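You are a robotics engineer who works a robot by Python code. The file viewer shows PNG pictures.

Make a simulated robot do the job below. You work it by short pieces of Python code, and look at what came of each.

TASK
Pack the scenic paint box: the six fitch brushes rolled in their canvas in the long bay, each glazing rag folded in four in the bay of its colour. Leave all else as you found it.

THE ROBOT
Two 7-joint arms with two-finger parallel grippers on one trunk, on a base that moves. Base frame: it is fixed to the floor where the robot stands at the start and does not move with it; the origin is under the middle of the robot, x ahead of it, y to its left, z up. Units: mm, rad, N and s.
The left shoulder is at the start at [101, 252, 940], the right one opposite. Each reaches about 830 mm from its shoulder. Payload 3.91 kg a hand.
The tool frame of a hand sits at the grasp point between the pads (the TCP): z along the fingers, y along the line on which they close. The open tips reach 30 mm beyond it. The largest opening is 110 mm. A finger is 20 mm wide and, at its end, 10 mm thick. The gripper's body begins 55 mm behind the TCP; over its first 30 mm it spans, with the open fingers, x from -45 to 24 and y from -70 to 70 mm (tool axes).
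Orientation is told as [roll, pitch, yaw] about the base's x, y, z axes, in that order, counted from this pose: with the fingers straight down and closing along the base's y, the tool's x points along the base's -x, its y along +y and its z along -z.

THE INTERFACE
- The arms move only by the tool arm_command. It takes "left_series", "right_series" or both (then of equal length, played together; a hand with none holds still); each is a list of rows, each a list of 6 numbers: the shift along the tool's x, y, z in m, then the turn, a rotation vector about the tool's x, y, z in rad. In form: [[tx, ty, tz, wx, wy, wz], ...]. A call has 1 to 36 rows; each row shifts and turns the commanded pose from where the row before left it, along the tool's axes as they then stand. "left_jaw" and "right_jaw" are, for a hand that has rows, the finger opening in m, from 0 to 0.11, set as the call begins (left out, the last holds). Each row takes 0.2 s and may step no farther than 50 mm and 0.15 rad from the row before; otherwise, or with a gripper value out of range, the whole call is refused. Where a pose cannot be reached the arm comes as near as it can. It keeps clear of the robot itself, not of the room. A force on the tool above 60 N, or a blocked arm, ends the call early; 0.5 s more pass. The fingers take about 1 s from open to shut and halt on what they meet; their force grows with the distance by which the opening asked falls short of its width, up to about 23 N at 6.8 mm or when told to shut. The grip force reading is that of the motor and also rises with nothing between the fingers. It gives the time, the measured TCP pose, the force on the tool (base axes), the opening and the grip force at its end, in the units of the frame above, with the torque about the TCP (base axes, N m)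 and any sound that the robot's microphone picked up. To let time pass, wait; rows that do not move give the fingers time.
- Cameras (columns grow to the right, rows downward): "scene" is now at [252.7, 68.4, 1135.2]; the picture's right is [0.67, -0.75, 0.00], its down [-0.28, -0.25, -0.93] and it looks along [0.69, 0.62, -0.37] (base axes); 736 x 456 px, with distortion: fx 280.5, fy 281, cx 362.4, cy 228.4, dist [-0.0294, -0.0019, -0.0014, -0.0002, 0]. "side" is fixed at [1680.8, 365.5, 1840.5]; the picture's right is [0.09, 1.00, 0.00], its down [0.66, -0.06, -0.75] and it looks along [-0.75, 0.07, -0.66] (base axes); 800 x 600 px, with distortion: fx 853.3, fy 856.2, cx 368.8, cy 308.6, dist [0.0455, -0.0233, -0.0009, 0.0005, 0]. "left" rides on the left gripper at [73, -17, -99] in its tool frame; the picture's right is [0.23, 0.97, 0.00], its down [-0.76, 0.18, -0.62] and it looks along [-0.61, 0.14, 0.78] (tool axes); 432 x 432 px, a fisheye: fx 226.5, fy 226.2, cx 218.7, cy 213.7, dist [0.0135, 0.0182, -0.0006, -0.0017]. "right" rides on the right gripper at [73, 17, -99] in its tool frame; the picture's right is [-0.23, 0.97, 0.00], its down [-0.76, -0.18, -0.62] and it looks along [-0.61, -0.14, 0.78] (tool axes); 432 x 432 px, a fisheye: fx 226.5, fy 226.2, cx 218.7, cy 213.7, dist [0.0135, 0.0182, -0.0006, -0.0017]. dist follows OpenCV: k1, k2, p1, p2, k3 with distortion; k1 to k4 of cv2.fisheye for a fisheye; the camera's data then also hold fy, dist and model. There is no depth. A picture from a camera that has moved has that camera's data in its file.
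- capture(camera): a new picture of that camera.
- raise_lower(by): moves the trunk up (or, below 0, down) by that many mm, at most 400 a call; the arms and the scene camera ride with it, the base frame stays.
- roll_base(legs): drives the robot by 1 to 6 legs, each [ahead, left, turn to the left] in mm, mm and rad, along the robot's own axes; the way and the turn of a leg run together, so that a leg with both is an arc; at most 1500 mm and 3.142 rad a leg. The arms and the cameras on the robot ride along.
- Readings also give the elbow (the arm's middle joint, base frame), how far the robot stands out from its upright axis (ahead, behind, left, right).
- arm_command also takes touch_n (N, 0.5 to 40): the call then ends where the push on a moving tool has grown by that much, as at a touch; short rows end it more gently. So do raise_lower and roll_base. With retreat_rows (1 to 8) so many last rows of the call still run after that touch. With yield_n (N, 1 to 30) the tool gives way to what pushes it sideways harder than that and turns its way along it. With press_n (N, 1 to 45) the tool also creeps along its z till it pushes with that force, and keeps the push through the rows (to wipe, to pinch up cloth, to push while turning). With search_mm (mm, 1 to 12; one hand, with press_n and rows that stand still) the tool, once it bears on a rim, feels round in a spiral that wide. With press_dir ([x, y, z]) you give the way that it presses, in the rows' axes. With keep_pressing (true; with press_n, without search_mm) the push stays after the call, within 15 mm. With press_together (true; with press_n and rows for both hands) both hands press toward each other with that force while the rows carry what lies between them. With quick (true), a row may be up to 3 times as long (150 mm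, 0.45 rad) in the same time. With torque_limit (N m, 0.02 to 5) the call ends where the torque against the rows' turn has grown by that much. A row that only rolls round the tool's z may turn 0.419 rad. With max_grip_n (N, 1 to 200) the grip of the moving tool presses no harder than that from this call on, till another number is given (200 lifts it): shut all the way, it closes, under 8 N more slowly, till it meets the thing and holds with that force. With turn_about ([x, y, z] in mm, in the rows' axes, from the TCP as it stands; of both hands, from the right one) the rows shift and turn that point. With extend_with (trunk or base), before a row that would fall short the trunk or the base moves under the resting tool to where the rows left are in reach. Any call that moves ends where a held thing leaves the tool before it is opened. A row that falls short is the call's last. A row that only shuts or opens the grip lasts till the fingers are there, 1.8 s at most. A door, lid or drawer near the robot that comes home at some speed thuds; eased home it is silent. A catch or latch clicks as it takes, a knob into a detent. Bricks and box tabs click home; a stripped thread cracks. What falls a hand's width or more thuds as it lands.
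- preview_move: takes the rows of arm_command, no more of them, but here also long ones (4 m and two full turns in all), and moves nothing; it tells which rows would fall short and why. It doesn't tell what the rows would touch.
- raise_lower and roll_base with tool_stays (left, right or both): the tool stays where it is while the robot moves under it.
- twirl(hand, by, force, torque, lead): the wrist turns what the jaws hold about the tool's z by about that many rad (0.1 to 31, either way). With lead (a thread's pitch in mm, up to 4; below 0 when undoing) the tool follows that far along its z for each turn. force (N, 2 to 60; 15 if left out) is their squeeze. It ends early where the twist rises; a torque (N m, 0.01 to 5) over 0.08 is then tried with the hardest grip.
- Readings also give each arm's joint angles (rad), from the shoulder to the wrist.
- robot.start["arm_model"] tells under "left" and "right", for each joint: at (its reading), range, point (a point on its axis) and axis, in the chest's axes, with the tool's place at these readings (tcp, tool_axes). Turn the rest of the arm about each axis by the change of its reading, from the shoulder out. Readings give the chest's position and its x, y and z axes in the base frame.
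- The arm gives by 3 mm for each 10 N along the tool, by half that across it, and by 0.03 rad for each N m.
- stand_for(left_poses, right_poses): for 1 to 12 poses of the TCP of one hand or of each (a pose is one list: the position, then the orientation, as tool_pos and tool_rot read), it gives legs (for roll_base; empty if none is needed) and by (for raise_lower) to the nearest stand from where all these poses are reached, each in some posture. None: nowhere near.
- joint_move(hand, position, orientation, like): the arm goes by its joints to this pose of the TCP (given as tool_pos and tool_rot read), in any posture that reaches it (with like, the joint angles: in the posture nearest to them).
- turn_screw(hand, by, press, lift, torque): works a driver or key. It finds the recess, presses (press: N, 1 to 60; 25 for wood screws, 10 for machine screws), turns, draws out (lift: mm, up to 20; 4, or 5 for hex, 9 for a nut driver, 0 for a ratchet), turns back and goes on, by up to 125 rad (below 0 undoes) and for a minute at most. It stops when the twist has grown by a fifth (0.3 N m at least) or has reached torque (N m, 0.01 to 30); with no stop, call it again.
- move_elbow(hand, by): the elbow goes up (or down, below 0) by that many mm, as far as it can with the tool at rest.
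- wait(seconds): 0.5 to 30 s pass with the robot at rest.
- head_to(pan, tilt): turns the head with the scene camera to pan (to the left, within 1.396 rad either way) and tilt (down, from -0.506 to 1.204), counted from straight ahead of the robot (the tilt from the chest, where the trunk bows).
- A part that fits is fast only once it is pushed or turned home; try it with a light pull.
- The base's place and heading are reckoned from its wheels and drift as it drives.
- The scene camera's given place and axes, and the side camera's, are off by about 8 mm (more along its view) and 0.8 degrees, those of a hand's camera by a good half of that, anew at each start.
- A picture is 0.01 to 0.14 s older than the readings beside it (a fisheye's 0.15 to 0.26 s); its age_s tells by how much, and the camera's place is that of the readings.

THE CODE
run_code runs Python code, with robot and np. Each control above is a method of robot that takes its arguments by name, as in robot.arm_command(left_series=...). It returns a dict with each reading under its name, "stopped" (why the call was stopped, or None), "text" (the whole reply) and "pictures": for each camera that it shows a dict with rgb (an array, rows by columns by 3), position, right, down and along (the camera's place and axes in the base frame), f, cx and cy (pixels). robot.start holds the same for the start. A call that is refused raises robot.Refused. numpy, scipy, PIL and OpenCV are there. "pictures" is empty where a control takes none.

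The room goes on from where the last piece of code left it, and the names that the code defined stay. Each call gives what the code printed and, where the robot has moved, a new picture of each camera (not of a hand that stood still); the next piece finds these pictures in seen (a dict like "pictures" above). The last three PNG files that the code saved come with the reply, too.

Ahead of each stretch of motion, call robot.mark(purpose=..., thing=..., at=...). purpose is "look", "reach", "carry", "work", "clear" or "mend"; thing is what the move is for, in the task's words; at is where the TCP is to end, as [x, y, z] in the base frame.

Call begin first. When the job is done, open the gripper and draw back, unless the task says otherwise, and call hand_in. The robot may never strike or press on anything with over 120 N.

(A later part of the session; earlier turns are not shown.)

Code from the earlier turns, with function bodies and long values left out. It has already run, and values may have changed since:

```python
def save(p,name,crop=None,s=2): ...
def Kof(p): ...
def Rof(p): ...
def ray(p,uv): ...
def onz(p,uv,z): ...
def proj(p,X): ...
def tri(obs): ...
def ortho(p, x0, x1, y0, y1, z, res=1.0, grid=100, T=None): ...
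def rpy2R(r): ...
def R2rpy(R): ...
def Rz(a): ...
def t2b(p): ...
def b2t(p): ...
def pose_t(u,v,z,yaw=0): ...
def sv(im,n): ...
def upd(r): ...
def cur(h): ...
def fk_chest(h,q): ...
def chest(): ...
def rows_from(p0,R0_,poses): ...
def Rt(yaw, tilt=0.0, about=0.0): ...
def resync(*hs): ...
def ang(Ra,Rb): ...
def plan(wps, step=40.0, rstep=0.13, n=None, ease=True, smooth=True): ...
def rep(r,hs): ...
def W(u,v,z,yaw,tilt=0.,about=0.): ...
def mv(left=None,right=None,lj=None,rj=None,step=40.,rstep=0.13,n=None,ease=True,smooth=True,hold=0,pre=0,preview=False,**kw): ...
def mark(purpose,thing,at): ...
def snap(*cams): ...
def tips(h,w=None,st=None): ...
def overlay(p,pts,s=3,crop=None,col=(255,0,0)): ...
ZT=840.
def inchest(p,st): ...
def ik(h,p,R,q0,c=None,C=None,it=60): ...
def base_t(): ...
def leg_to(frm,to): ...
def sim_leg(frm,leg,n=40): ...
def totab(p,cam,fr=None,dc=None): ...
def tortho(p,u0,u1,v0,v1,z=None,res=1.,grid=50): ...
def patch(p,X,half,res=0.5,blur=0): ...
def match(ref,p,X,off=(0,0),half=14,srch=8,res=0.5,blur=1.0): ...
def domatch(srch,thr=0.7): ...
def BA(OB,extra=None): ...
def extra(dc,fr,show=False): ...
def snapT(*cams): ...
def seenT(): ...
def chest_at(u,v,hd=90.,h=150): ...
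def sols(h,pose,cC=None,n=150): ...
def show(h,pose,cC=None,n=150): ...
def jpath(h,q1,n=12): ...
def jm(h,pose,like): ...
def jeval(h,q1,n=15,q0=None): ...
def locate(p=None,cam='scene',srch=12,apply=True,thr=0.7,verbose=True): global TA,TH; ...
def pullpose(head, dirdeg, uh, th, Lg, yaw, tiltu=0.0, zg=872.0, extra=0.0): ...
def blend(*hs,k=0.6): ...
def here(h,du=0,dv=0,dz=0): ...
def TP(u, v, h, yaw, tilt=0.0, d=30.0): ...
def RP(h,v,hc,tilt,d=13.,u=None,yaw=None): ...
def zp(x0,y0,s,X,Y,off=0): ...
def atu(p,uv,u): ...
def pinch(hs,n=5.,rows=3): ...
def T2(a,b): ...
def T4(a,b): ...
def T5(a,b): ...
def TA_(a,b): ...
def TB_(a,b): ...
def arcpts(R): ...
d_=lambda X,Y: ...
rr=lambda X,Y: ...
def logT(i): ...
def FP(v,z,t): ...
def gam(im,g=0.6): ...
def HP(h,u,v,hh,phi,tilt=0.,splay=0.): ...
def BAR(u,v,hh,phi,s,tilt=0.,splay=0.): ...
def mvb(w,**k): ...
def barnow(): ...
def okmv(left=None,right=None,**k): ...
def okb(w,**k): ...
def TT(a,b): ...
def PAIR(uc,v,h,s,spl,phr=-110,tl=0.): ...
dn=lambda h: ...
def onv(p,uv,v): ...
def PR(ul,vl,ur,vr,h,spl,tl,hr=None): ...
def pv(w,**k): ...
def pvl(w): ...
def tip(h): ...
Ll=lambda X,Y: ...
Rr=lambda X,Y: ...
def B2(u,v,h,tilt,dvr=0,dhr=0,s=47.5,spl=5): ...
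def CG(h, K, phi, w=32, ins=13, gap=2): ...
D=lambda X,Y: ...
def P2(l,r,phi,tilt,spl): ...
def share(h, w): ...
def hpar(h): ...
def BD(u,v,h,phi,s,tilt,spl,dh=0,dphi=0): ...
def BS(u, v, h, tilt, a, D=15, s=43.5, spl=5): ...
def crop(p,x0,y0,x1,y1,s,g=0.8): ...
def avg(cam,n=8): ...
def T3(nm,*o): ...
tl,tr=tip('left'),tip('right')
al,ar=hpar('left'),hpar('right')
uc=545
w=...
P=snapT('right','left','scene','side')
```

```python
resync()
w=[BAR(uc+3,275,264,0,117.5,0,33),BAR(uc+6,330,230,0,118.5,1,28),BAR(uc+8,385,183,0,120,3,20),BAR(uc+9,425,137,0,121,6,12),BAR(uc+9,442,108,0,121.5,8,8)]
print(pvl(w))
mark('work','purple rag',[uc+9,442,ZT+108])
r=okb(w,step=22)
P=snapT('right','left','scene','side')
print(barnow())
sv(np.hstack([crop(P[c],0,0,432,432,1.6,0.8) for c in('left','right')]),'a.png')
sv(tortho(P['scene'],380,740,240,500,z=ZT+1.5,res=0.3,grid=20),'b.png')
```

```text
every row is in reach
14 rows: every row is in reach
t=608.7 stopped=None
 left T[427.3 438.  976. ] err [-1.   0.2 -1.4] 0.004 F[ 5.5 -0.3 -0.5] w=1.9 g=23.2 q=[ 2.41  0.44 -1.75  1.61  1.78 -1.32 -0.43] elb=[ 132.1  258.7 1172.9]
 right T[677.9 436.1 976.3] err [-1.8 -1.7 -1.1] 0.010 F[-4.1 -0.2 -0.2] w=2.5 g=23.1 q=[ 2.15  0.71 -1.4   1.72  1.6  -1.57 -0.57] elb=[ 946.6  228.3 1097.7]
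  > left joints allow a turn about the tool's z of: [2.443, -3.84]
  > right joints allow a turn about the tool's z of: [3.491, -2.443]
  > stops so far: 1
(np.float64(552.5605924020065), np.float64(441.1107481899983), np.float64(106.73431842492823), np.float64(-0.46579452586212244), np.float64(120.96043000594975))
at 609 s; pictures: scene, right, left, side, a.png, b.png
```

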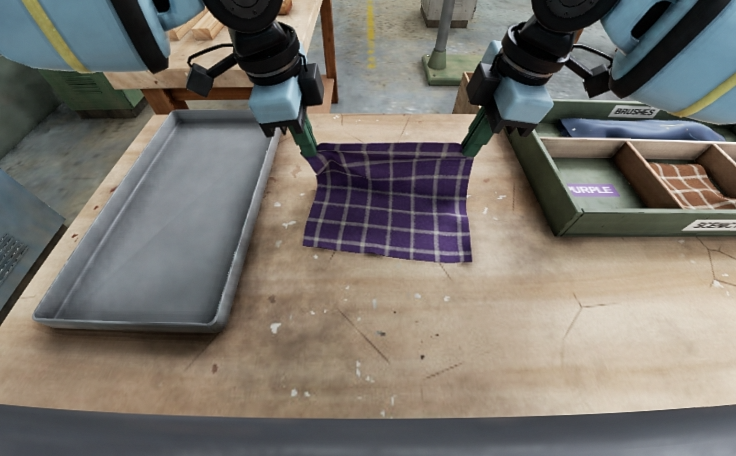

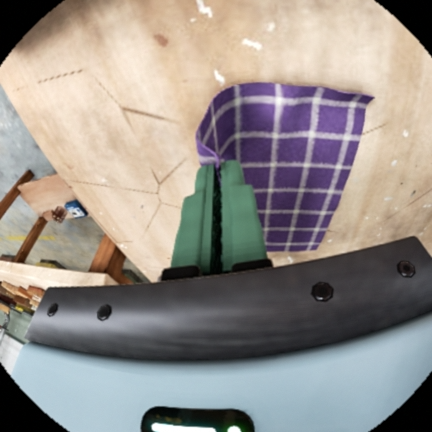

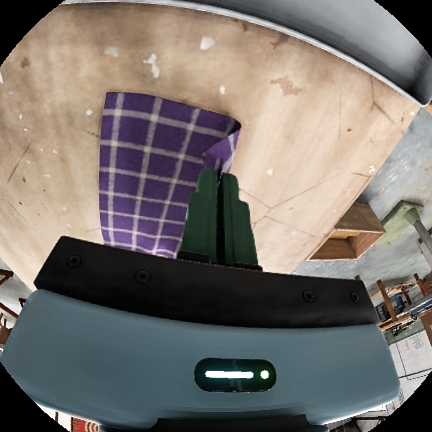

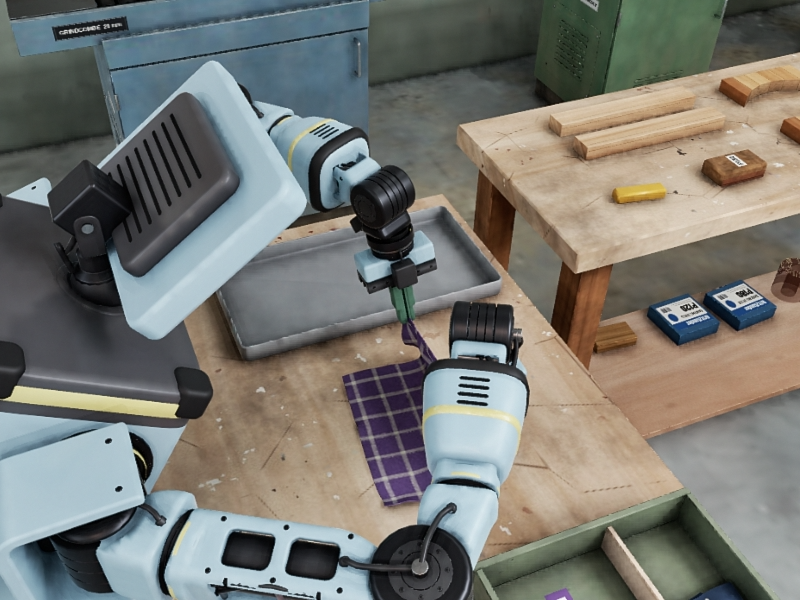

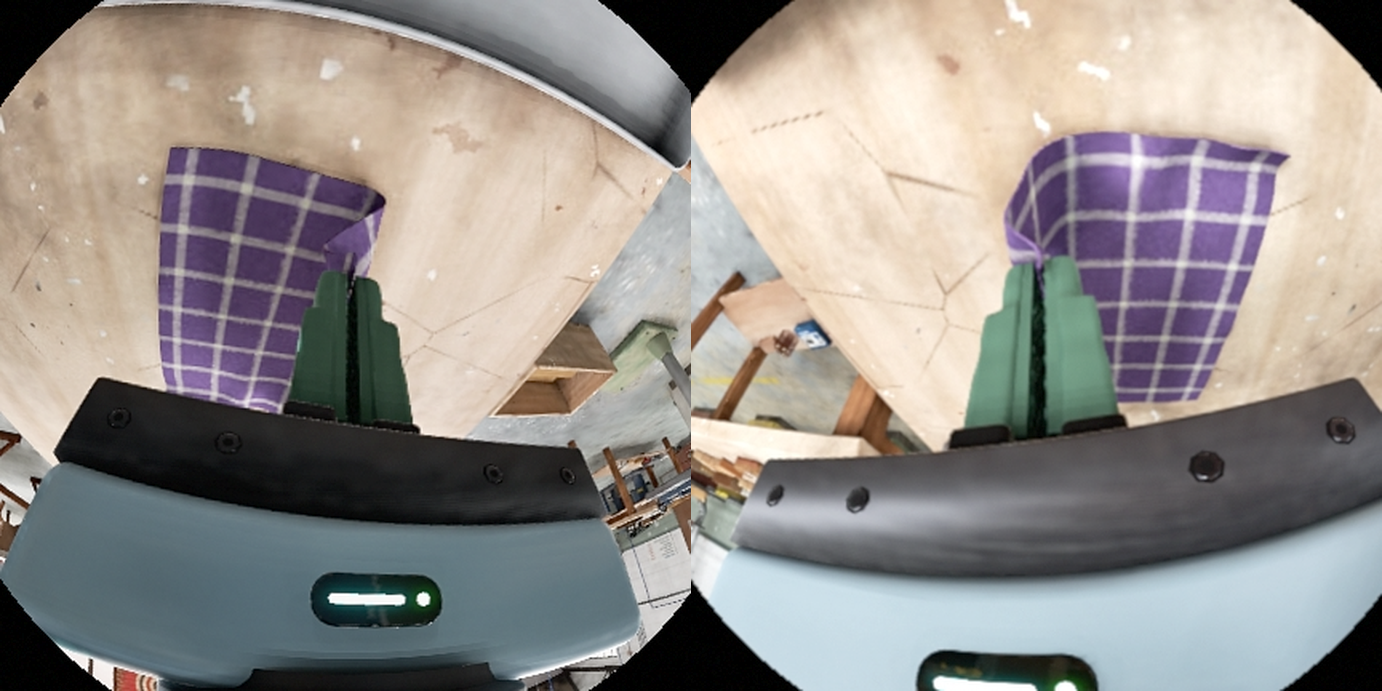

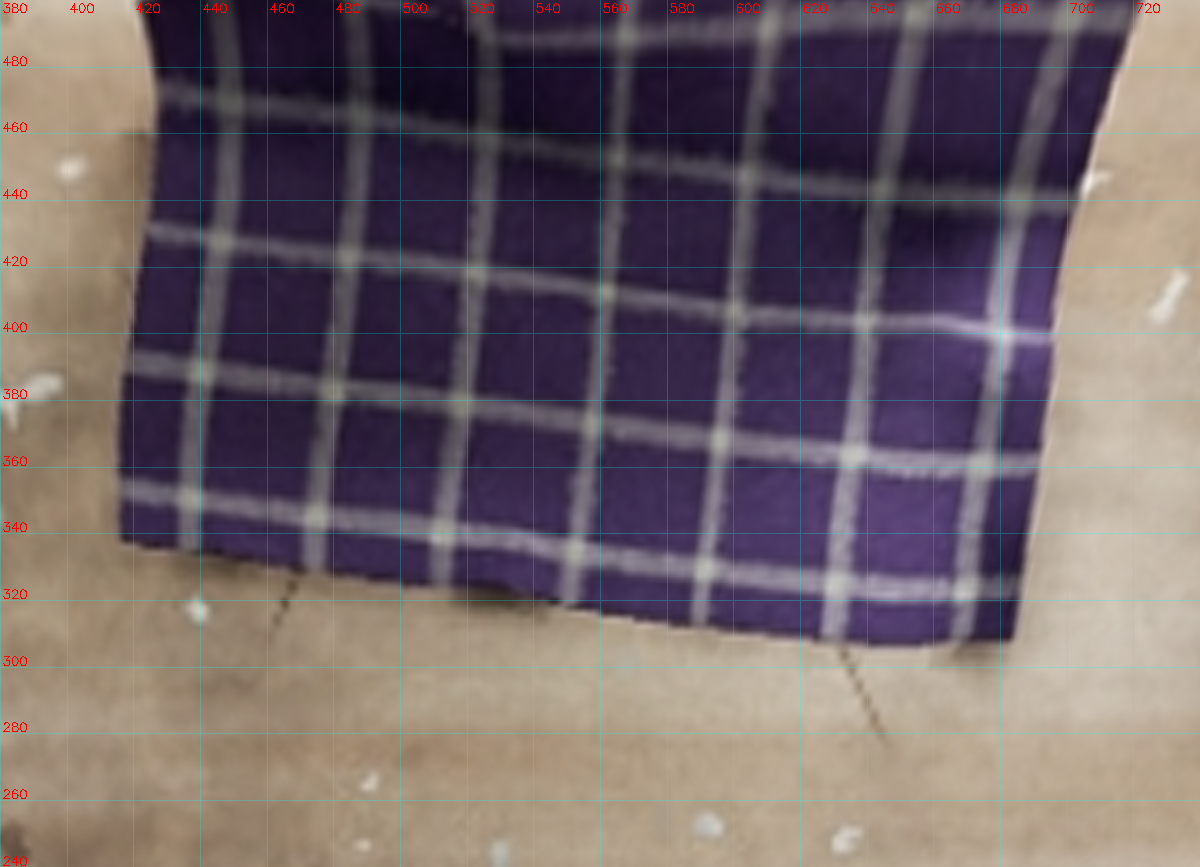

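```python
resync()
def pr(l,r,phi,tilt,spl,S=241):
    l=np.array(l,float);r=np.array(r,float);c=(l+r)/2;d=(r-l);d*=S/np.linalg.norm(d)
    return P2(c-d/2,c+d/2,phi,tilt,spl)
w=[pr((432,440,99),(675,422,103),-3,10,7,240),pr((433,420,83),(676,392,91),-5,13,6,240),pr((435,399,59),(676,364,66),-7,16,5),pr((437,385,34),(676,347,37),-7,18,4)]
print(pvl(w))
mark('work','purple rag',[556,366,ZT+35])
r=okb(w,step=14)
P=snapT('right','left','scene')
print(tip('left'),tip('right'))
sv(np.hstack([crop(P[c],80,60,380,300,2.4,0.7) for c in('left','right')]),'a.png')
sv(gam(tortho(P['scene'],380,740,270,520,z=ZT+4,res=0.3,grid=20),0.7),'b.png')
sv(gam(np.hstack([tortho(P['left'],390,530,310,500,z=ZT+4,res=0.22,grid=20),tortho(P['right'],590,730,280,470,z=ZT+4,res=0.22,grid=20)]),0.8),'c.png')
```

```text
every row is in reach
11 rows: every row is in reach
t=611.5 stopped=None
 left T[435.3 376.7 902.2] err [ 1.   0.7 -0.3] 0.003 F[ 4.1 -1.  -1. ] w=1.9 g=22.7 q=[ 2.38  0.47 -1.9   1.99  1.41 -1.16 -0.14] elb=[ 126.5  257.3 1164.5]
 right T[676.5 337.8 907.1] err [0.1 0.1 1.6] 0.006 F[-4.1  0.   0.1] w=2.5 g=22.6 q=[ 2.06  0.84 -1.52  2.25  1.25 -1.51 -0.04] elb=[ 979.3  200.9 1079.3]
  > left joints allow a turn about the tool's z of: [2.793, -3.142]
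  > right joints allow a turn about the tool's z of: [3.142, -2.967]
  > stops so far: 1
[438.6 385.6  33.7] [675.4 347.2  38.6]
at 612 s; pictures: scene, right, left, side, a.png, b.png, c.png
```

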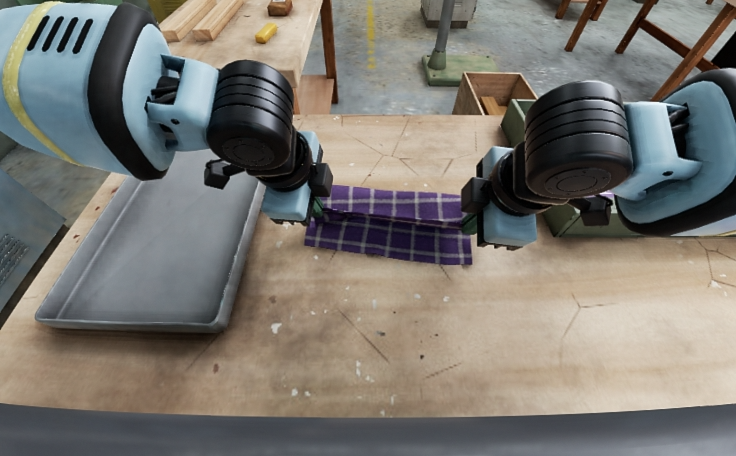

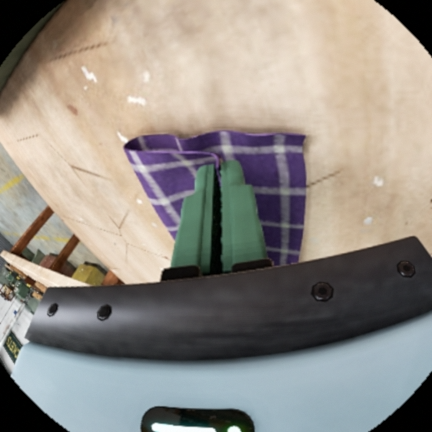

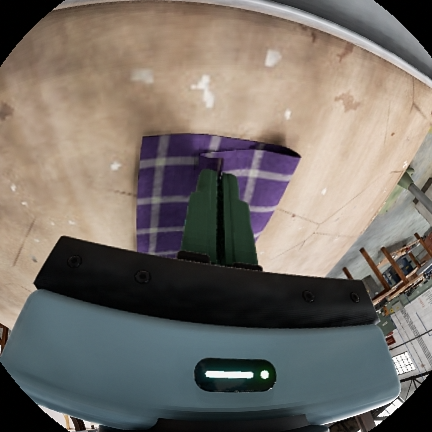

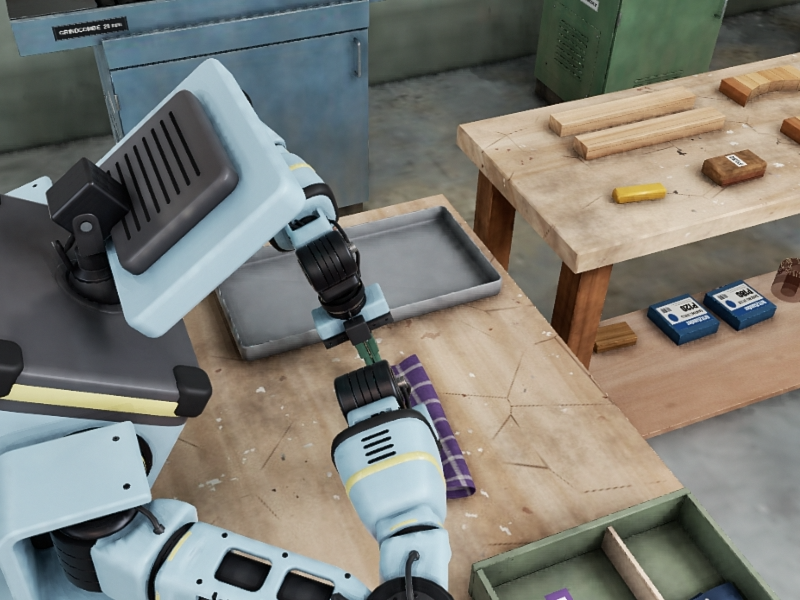

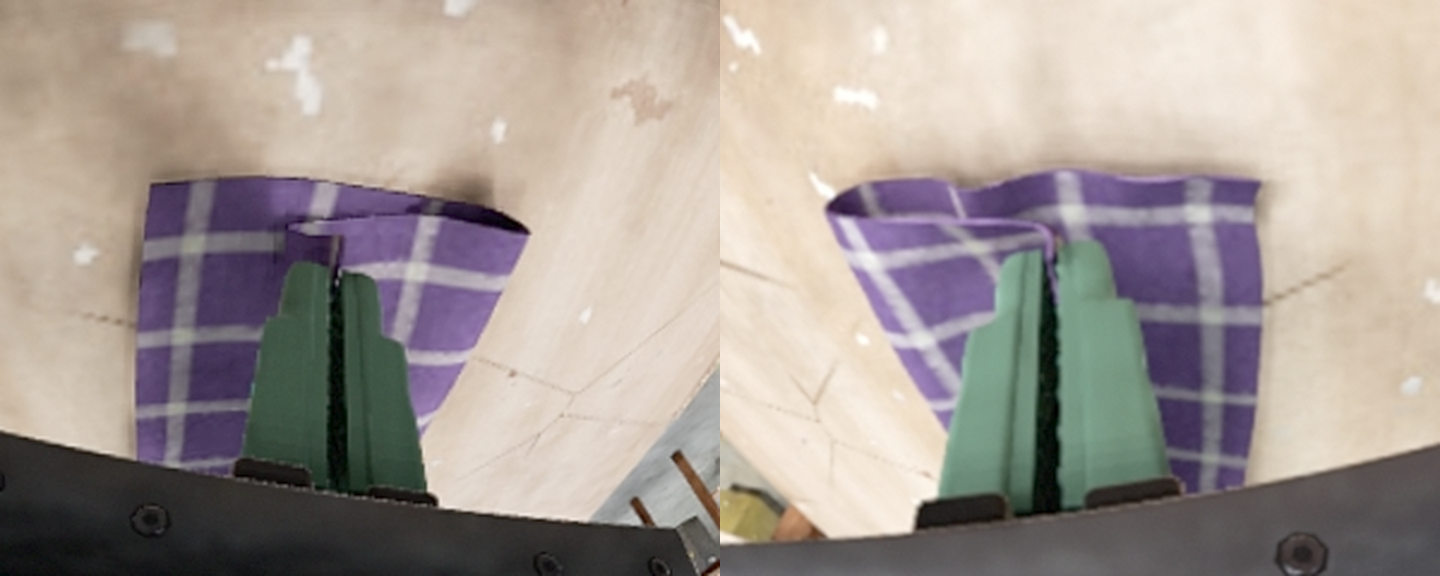

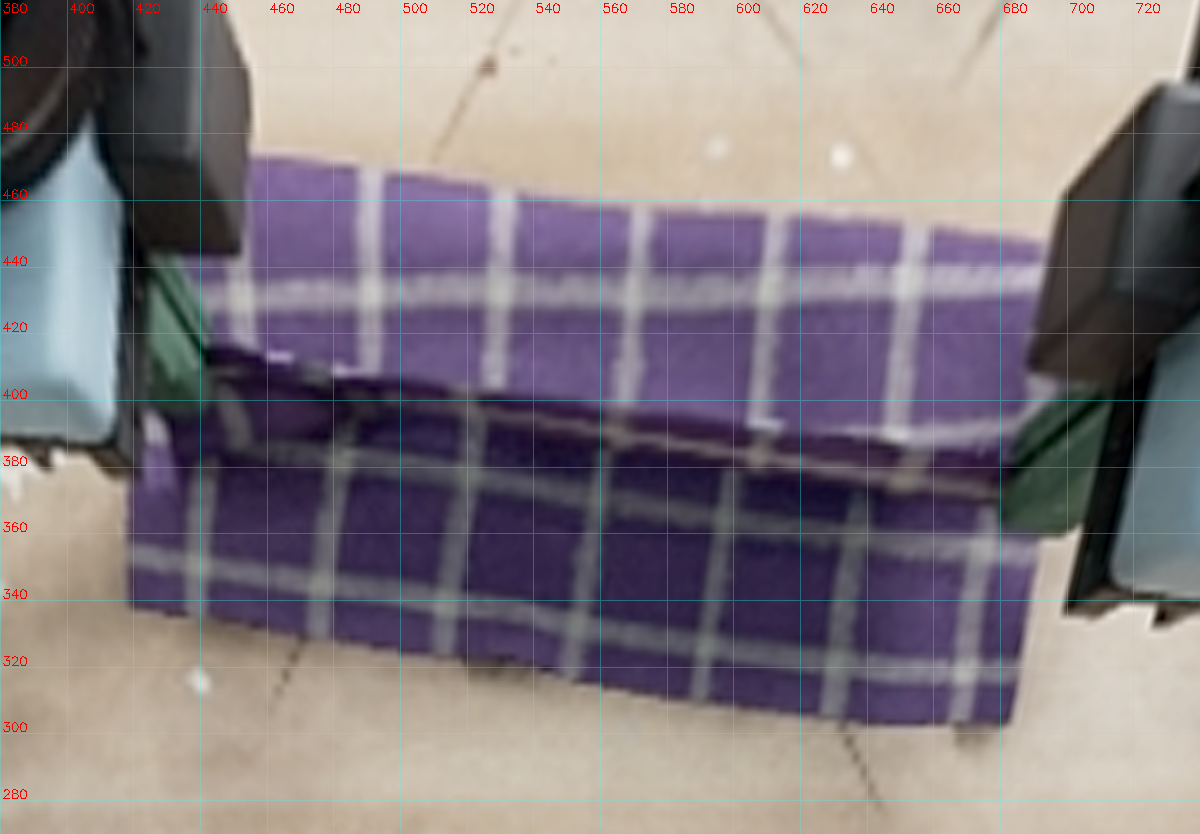

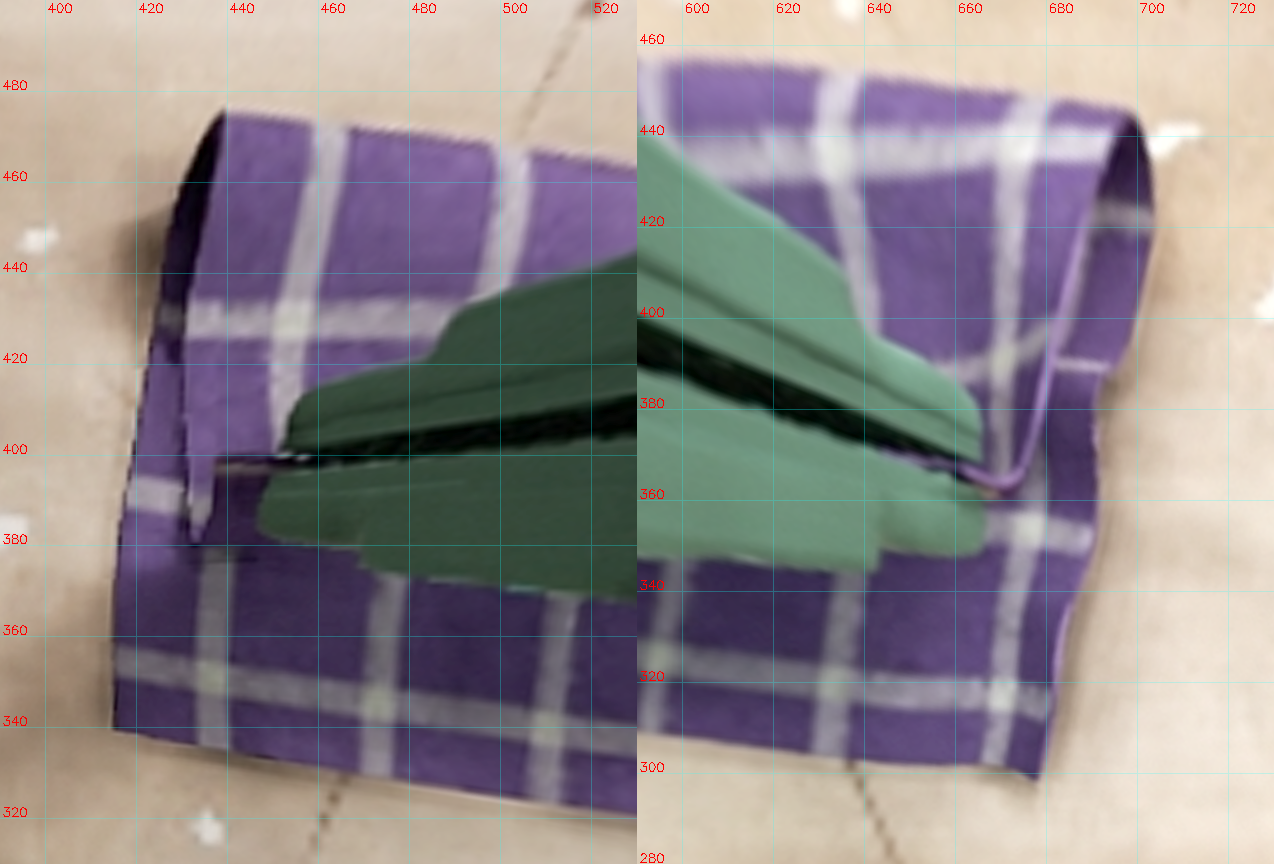

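```python
mark('work','purple rag',[556,342,ZT+14])
r=okb([pr((437,370,26),(675,334,26),-7.5,19,4,240),pr((437,358,15),(674.5,326,15),-7.5,19,4,239.5)],step=9)
mark('clear','purple rag',[552,305,ZT+60])
r=okb([pr((435,344,17),(673,312,17),-7.5,19,4,240),pr((433,328,28),(671,297,28),-7.5,19,4,240),pr((432,320,62),(668,288,62),-9,17,4,238)],step=14,lj=18,rj=18,pre=1)
P=snapT('right','left','scene','side')
sv(np.hstack([crop(P[c],130,60,430,300,2.4,0.7) if c=='left' else crop(P[c],30,60,330,300,2.4,0.7) for c in('left','right')]),'a.png')
sv(gam(tortho(P['scene'],380,740,270,520,z=ZT+3,res=0.3,grid=20),0.7),'b.png')
sv(gam(np.hstack([tortho(P['left'],390,530,310,500,z=ZT+3,res=0.22,grid=20),tortho(P['right'],590,730,280,470,z=ZT+3,res=0.22,grid=20)]),0.8),'c.png')
```

```text
5 rows: every row is in reach
t=612.9 stopped=None
 left T[433.3 348.5 882.2] err [-0.4 -0.1 -1.1] 0.007 F[ 4.6 -0.8 -0.9] w=1.9 g=23.2 q=[ 2.36  0.48 -1.92  2.1   1.31 -1.16 -0.03] elb=[ 119.4  256.3 1152.8]
 right T[675.3 318.3 885. ] err [0.1 2.2 1.7] 0.002 F[-3.5  0.4  0.6] w=2.5 g=23.2 q=[ 2.01  0.85 -1.55  2.33  1.16 -1.52  0.04] elb=[ 985.9  199.3 1067.8]
  > left joints allow a turn about the tool's z of: [2.967, -3.142]
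  > right joints allow a turn about the tool's z of: [3.142, -3.142]
  > stops so far: 1
6 rows: every row is in reach
t=616.0 stopped=None
 left T[428.4 309.4 931.8] err [-0.2 -2.3  1.2] 0.010 F[-0.  -0.4  0.2] w=17.9 g=0.0 q=[ 2.47  0.52 -1.85  2.21  1.46 -1.24 -0.03] elb=[ 106.6  241.7 1182.6]
 right T[669.1 279.7 930.7] err [0.5 0.7 0.1] 0.008 F[0.3 1.  0.5] w=18.5 g=0.1 q=[ 2.12  0.83 -1.47  2.44  1.35 -1.63  0.17] elb=[ 979.   206.  1089.7]
  > left joints allow a turn about the tool's z of: [2.967, -2.967]
  > right joints allow a turn about the tool's z of: [2.967, -3.142]
  > stops so far: 1
at 616 s; pictures: scene, right, left, side, a.png, b.png, c.png
```

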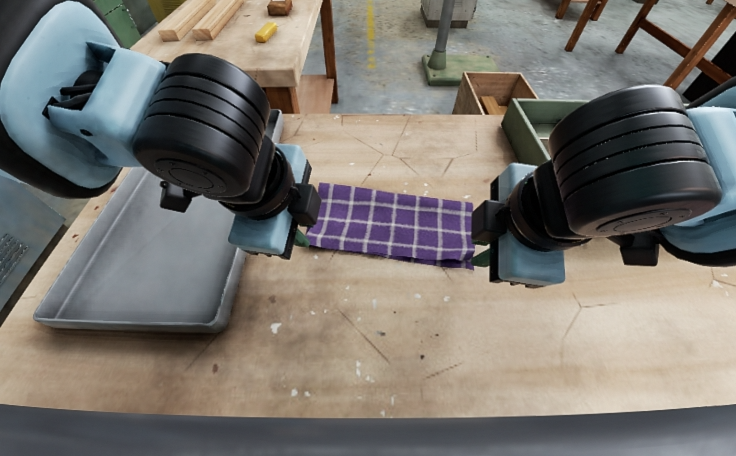

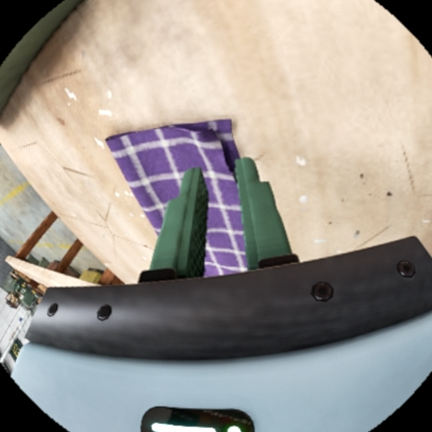

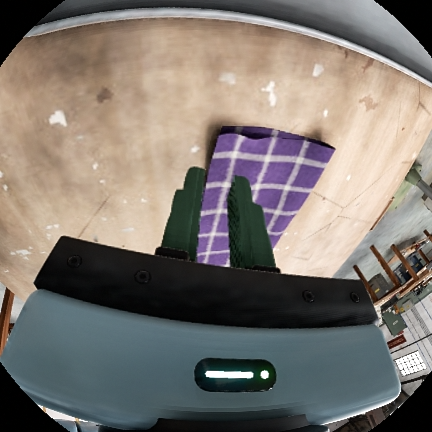

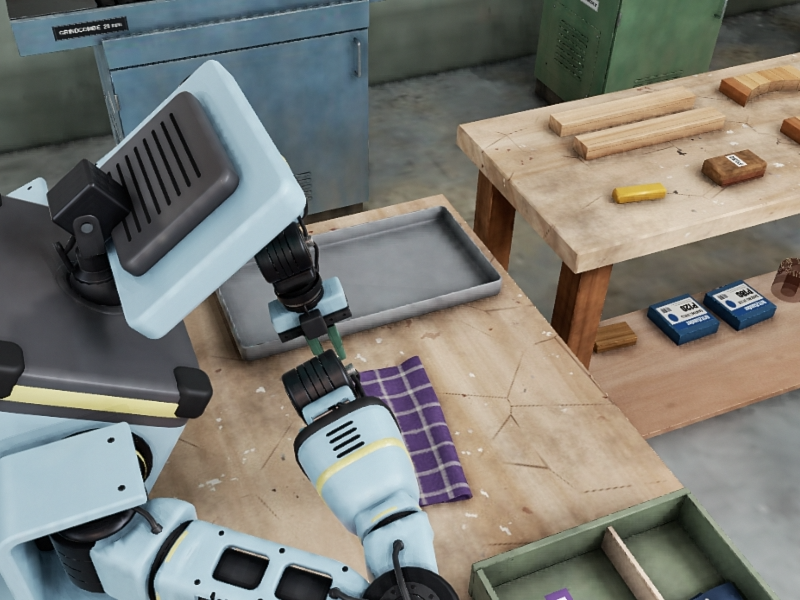

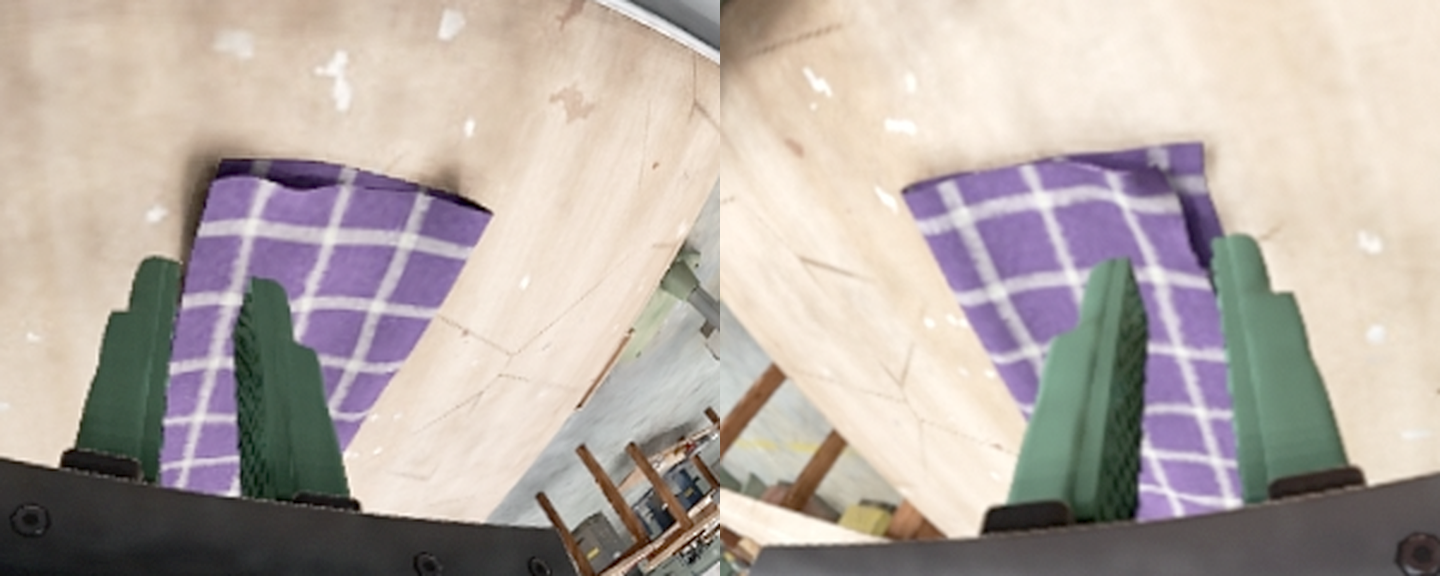

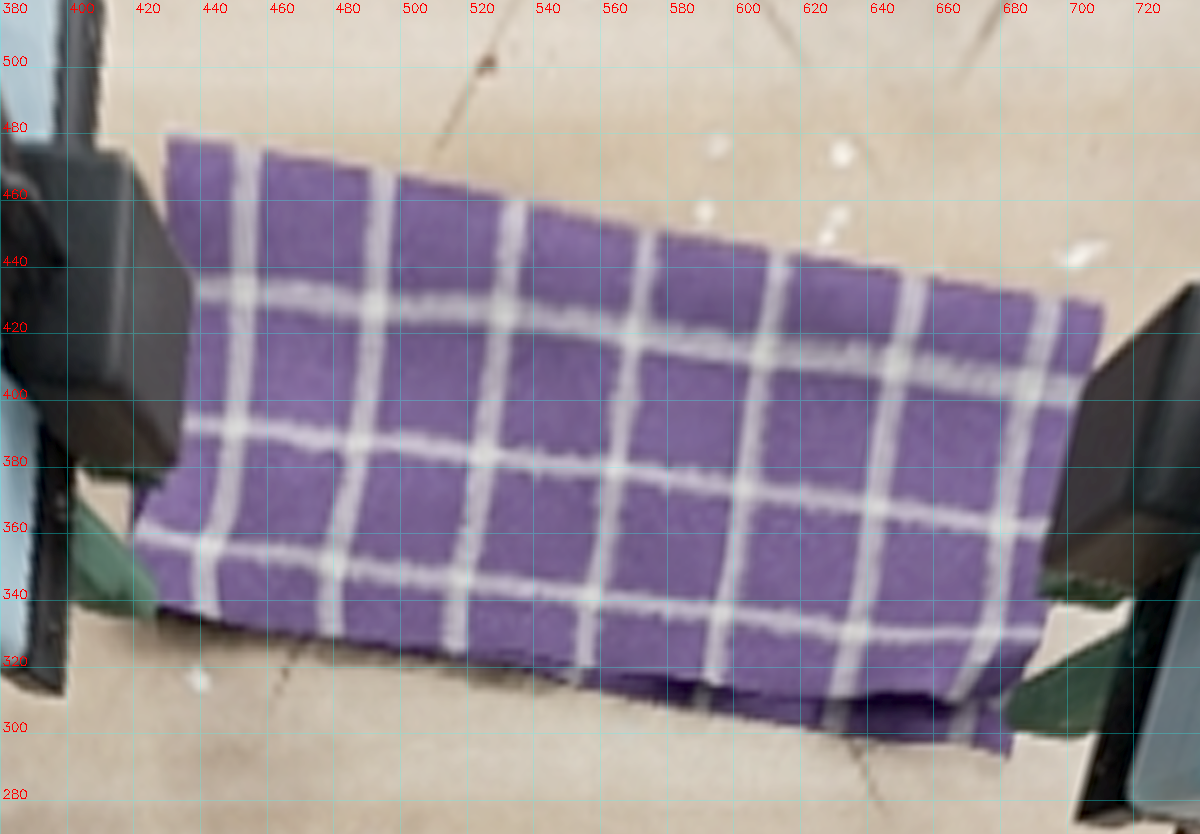

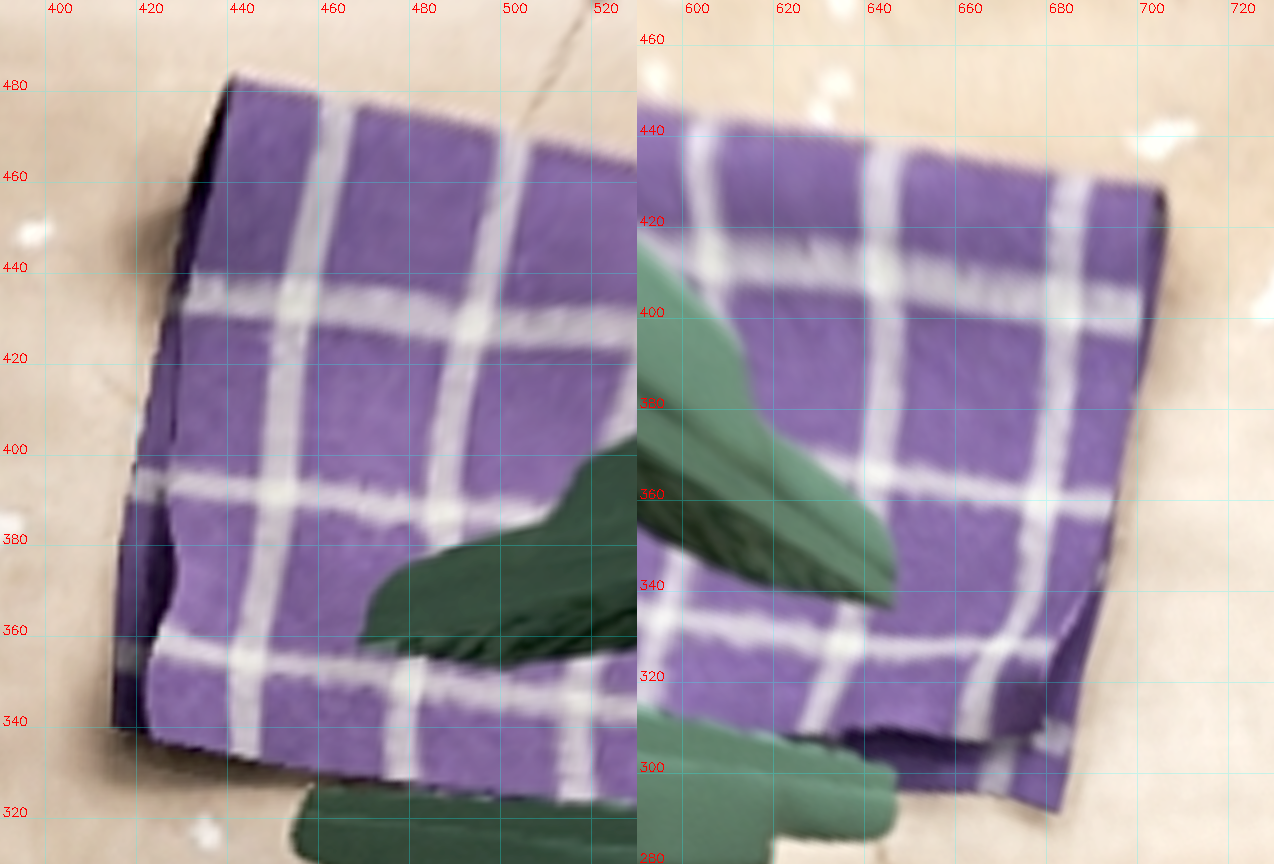

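```python
ph=-97;e=np.array([np.cos(np.radians(ph)),np.sin(np.radians(ph))]);f=np.array([-e[1],e[0]])
W=40
gr=np.array([416.3,360.])+(W/2-3.5)*f;gl=np.array([426.8,449.])+(W/2-3.5)*f
print(gl,gr,np.linalg.norm(gl-gr))
w=[(HP('left',434,370,72,-32,12,3),HP('right',600,300,72,-32,12,3)),
   (HP('left',439,425,68,-66,6,2),HP('right',505,325,68,-66,6,2)),
   (HP('left',*gl,42,ph,3,1.5),HP('right',*gr,42,ph,2.6,1.5))]
fin=(HP('left',*gl,2,ph,3,1.5),HP('right',*gr,2,ph,2.6,1.5))
print(pvl(w+[fin]))
r=mv([a for a,b in w],[b for a,b in w],preview=True,step=30,rstep=0.12)
```

```text
[443.2 447. ] [432.7 358. ] 89.6172416446746
every row is in reach
15 rows: right hand would fall short: row 14 (row 14: the arm would meet the other arm; short by 3.0 mm and 0.017 rad; the last pose is in reach with the trunk moved by -150.0 mm; with extend_with the robot looks for a place from which the rows are in reach)
at 616 s; pictures: scene, side
```

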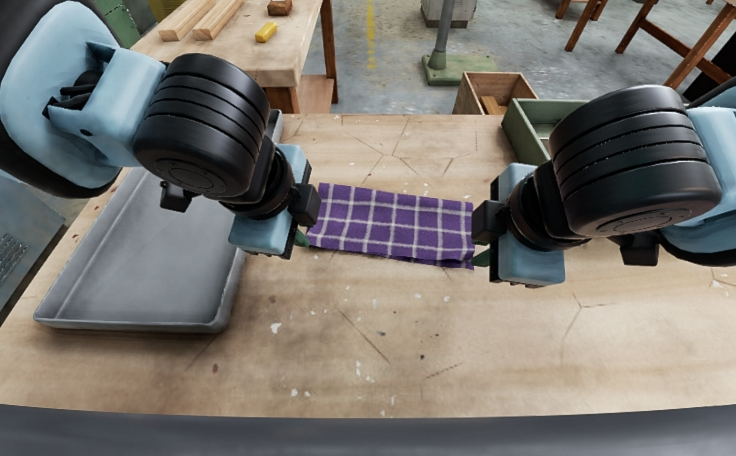

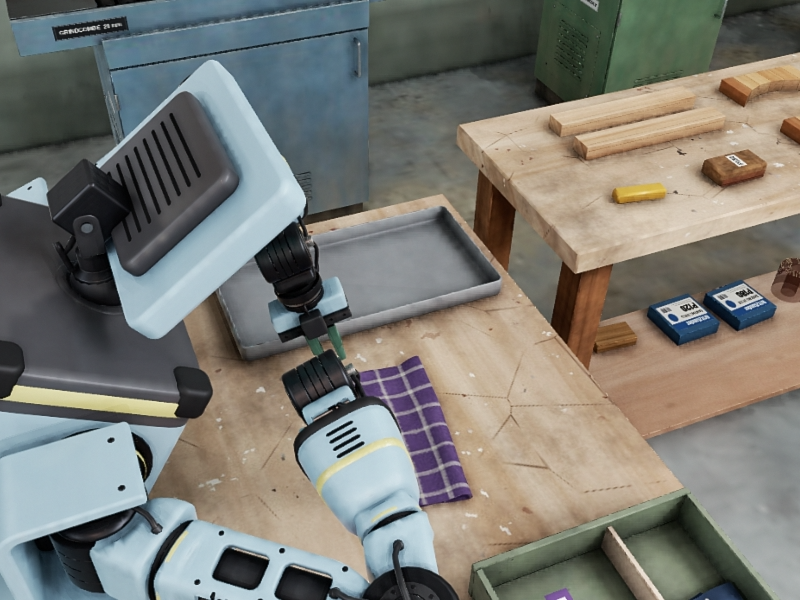

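```python
gr=np.array([415.8,356.5])+(W/2-3.5)*f;gl=np.array([427.2,452.])+(W/2-3.5)*f
print(gl,gr,np.linalg.norm(gl-gr))
for sl,sr in((1.5,1.5),(2.5,1.5),(3.5,1.5)):
    w=[(HP('left',434,372,72,-32,12,3),HP('right',600,298,72,-32,12,3)),
       (HP('left',439,430,68,-66,6,3),HP('right',505,320,68,-66,6,2)),
       (HP('left',*gl,42,ph,3,sl),HP('right',*gr,42,ph,2.6,sr))]
    fin=(HP('left',*gl,2,ph,3,sl),HP('right',*gr,2,ph,2.6,sr))
    print(sl,sr);r=mv([a for a,b in w+[fin]],[b for a,b in w+[fin]],preview=True,step=30,rstep=0.12)
```

```text
[443.6 450. ] [432.2 354.5] 96.17801204017475
1.5 1.5
16 rows: right hand would fall short: row 14 (row 14: the arm would meet the other arm; short by 11.0 mm and 0.105 rad; the last pose is in reach with the trunk moved by 150.0 mm; with extend_with the robot looks for a place from which the rows are in reach)
2.5 1.5
16 rows: right hand would fall short: row 14 (row 14: the arm would meet the other arm; short by 10.0 mm and 0.087 rad; the last pose is in reach with the trunk moved by 150.0 mm; with extend_with the robot looks for a place from which the rows are in reach)
3.5 1.5
16 rows: right hand would fall short: row 14 (row 14: the arm would meet the other arm; short by 7.0 mm and 0.07 rad; the last pose is in reach with the trunk moved by 150.0 mm; with extend_with the robot looks for a place from which the rows are in reach)
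at 616 s; pictures: scene, side
```

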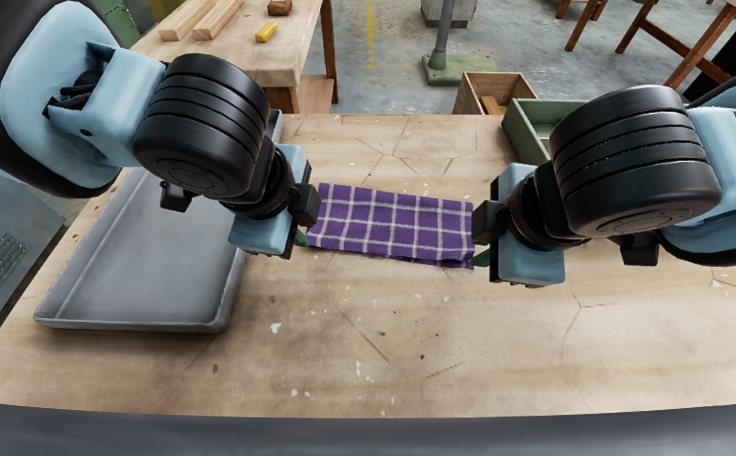

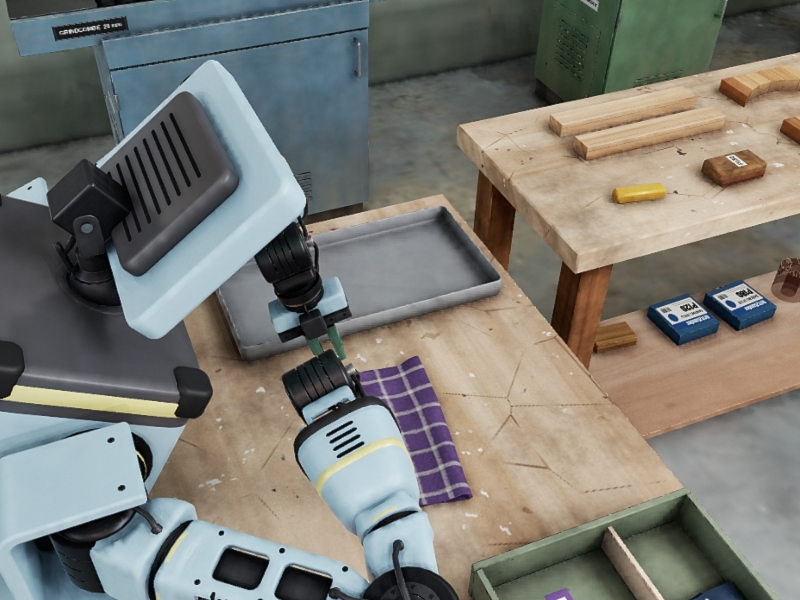

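```python
def tryw(gl,gr,sl,sr,step=25):
    w=[(HP('left',436,385,70,-42,10,3),HP('right',605,296,70,-34,12,3)),
       (HP('left',442,442,58,-82,4,sl),HP('right',515,310,66,-70,6,2)),
       (HP('left',*gl,42,ph,3,sl),HP('right',446,338,50,-93,3,sr)),
       (HP('left',*gl,36,ph,3,sl),HP('right',*gr,36,ph,2.6,sr))]
    mv([a for a,b in w],[b for a,b in w],preview=True,step=step,rstep=0.12)
    w2=w+[(HP('left',*gl,hh,ph,3,sl),HP('right',*gr,hh,ph,2.6,sr)) for hh in(28,20,12,4)]
    print(pvl(w2))
    return w
w=tryw(gl,gr,1.5,1.5)
w=tryw(gl,gr,3,1.5)
```

```text
17 rows: right hand would fall short: row 17 (row 17: the arm would meet the other arm; short by 10.0 mm and 0.035 rad; the last pose is in reach with the trunk moved by -150.0 mm; with extend_with the robot looks for a place from which the rows are in reach)
right hand would fall short: row 4, 5, 6, 7 (row 4: the arm would meet the other arm; short by 9.0 mm and 0.035 rad; the last pose is in reach with the trunk moved by 150.0 mm; with extend_with the robot looks for a place from which the rows are in reach)
17 rows: right hand would fall short: row 17 (row 17: the arm would meet the other arm; short by 6.0 mm and 0.017 rad; the last pose is in reach with the trunk moved by -150.0 mm; with extend_with the robot looks for a place from which the rows are in reach)
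right hand would fall short: row 4, 5, 6, 7 (row 4: the arm would meet the other arm; short by 7.0 mm and 0.017 rad; the last pose is in reach with the trunk moved by 150.0 mm; with extend_with the robot looks for a place from which the rows are in reach)
at 616 s; pictures: scene, side
```

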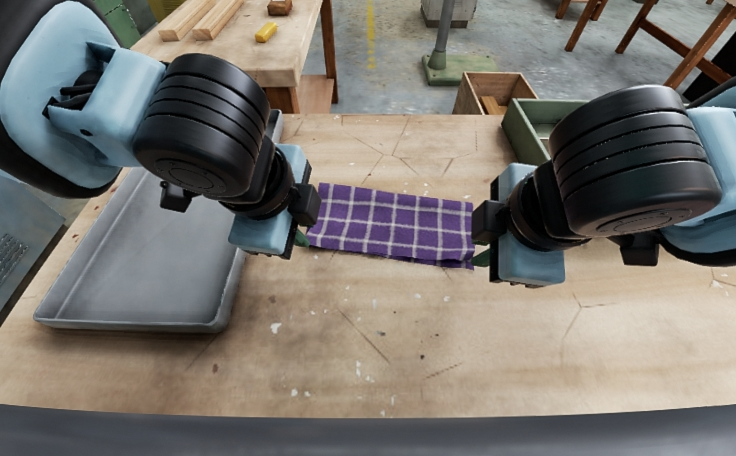

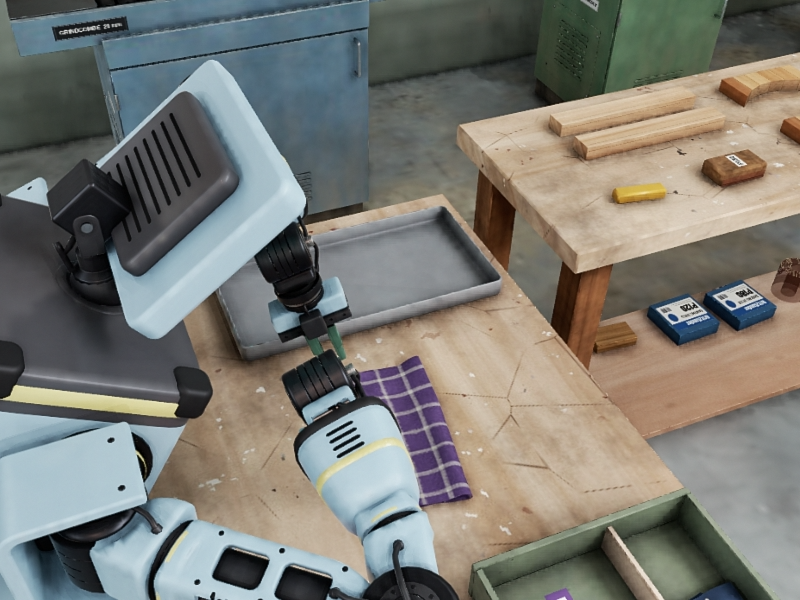

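```python
gr=np.array([416.0,358.])+(W/2-3.5)*f;gl=np.array([426.6,449.])+(W/2-4)*f
L=[HP('left',436,385,70,-42,10,3),HP('left',442,438,55,-82,4,1),HP('left',*gl,30,ph,3,0)]
R=[HP('right',612,294,70,-34,12,3),HP('right',545,305,68,-62,7,2),HP('right',490,318,62,-82,4,2)]
print(pvl(list(zip(L,R))+[(HP('left',*gl,2,ph,3,0),R[-1]),(HP('left',*(gl+10*f),8,ph,12,5),HP('right',*gr,30,ph,2.6,1.5)),(HP('left',*(gl+10*f),8,ph,12,5),HP('right',*gr,2,ph,2.6,1.5)),(HP('left',*(gl+10*f),8,ph,12,5),HP('right',*(gr+10*f),2,ph,3.6,1.5))]))
mark('reach','purple rag',[*gl,ZT+30])
r=okmv(L,R,lj=W,rj=W,step=28,rstep=0.12)
P=snapT('right','left','scene')
print(tip('left'),hpar('left'))
sv(np.hstack([crop(P[c],80,40,380,280,2.4,0.7) for c in('left','right')]),'a.png')
sv(gam(np.hstack([tortho(P['left'],390,510,390,500,z=ZT+1.5,res=0.17,grid=10),tortho(P['right'],390,510,310,420,z=ZT+1.5,res=0.17,grid=10)]),0.8),'c.png')
```

```text
every row is in reach
15 rows: every row is in reach
t=619.6 stopped=None
 left T[439.3 447.1 899.8] err [-1.6 -0.1 -0.2] 0.004 F[ 0.9 -0.3  0.1] w=39.9 g=0.0 q=[ 2.24  0.31 -1.77  1.42  1.75 -1.4  -2.19] elb=[ 173.2  279.4 1128.4]
 right T[490.  318.4 930.2] err [ 1.9  1.7 -1.7] 0.010 F[-0.1  1.  -0.1] w=40.4 g=0.1 q=[ 2.13  0.18 -1.51  1.78  1.57 -1.7   1.46] elb=[ 785.5  289.2 1101.8]
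  > left joints allow a turn about the tool's z of: [0.698, -5.411]
  > right joints allow a turn about the tool's z of: [1.745, -4.363]
  > stops so far: 1
[440.8 447.   29.8] [-97.1   2.8   0. ]
at 620 s; pictures: scene, right, left, side, a.png, c.png
```

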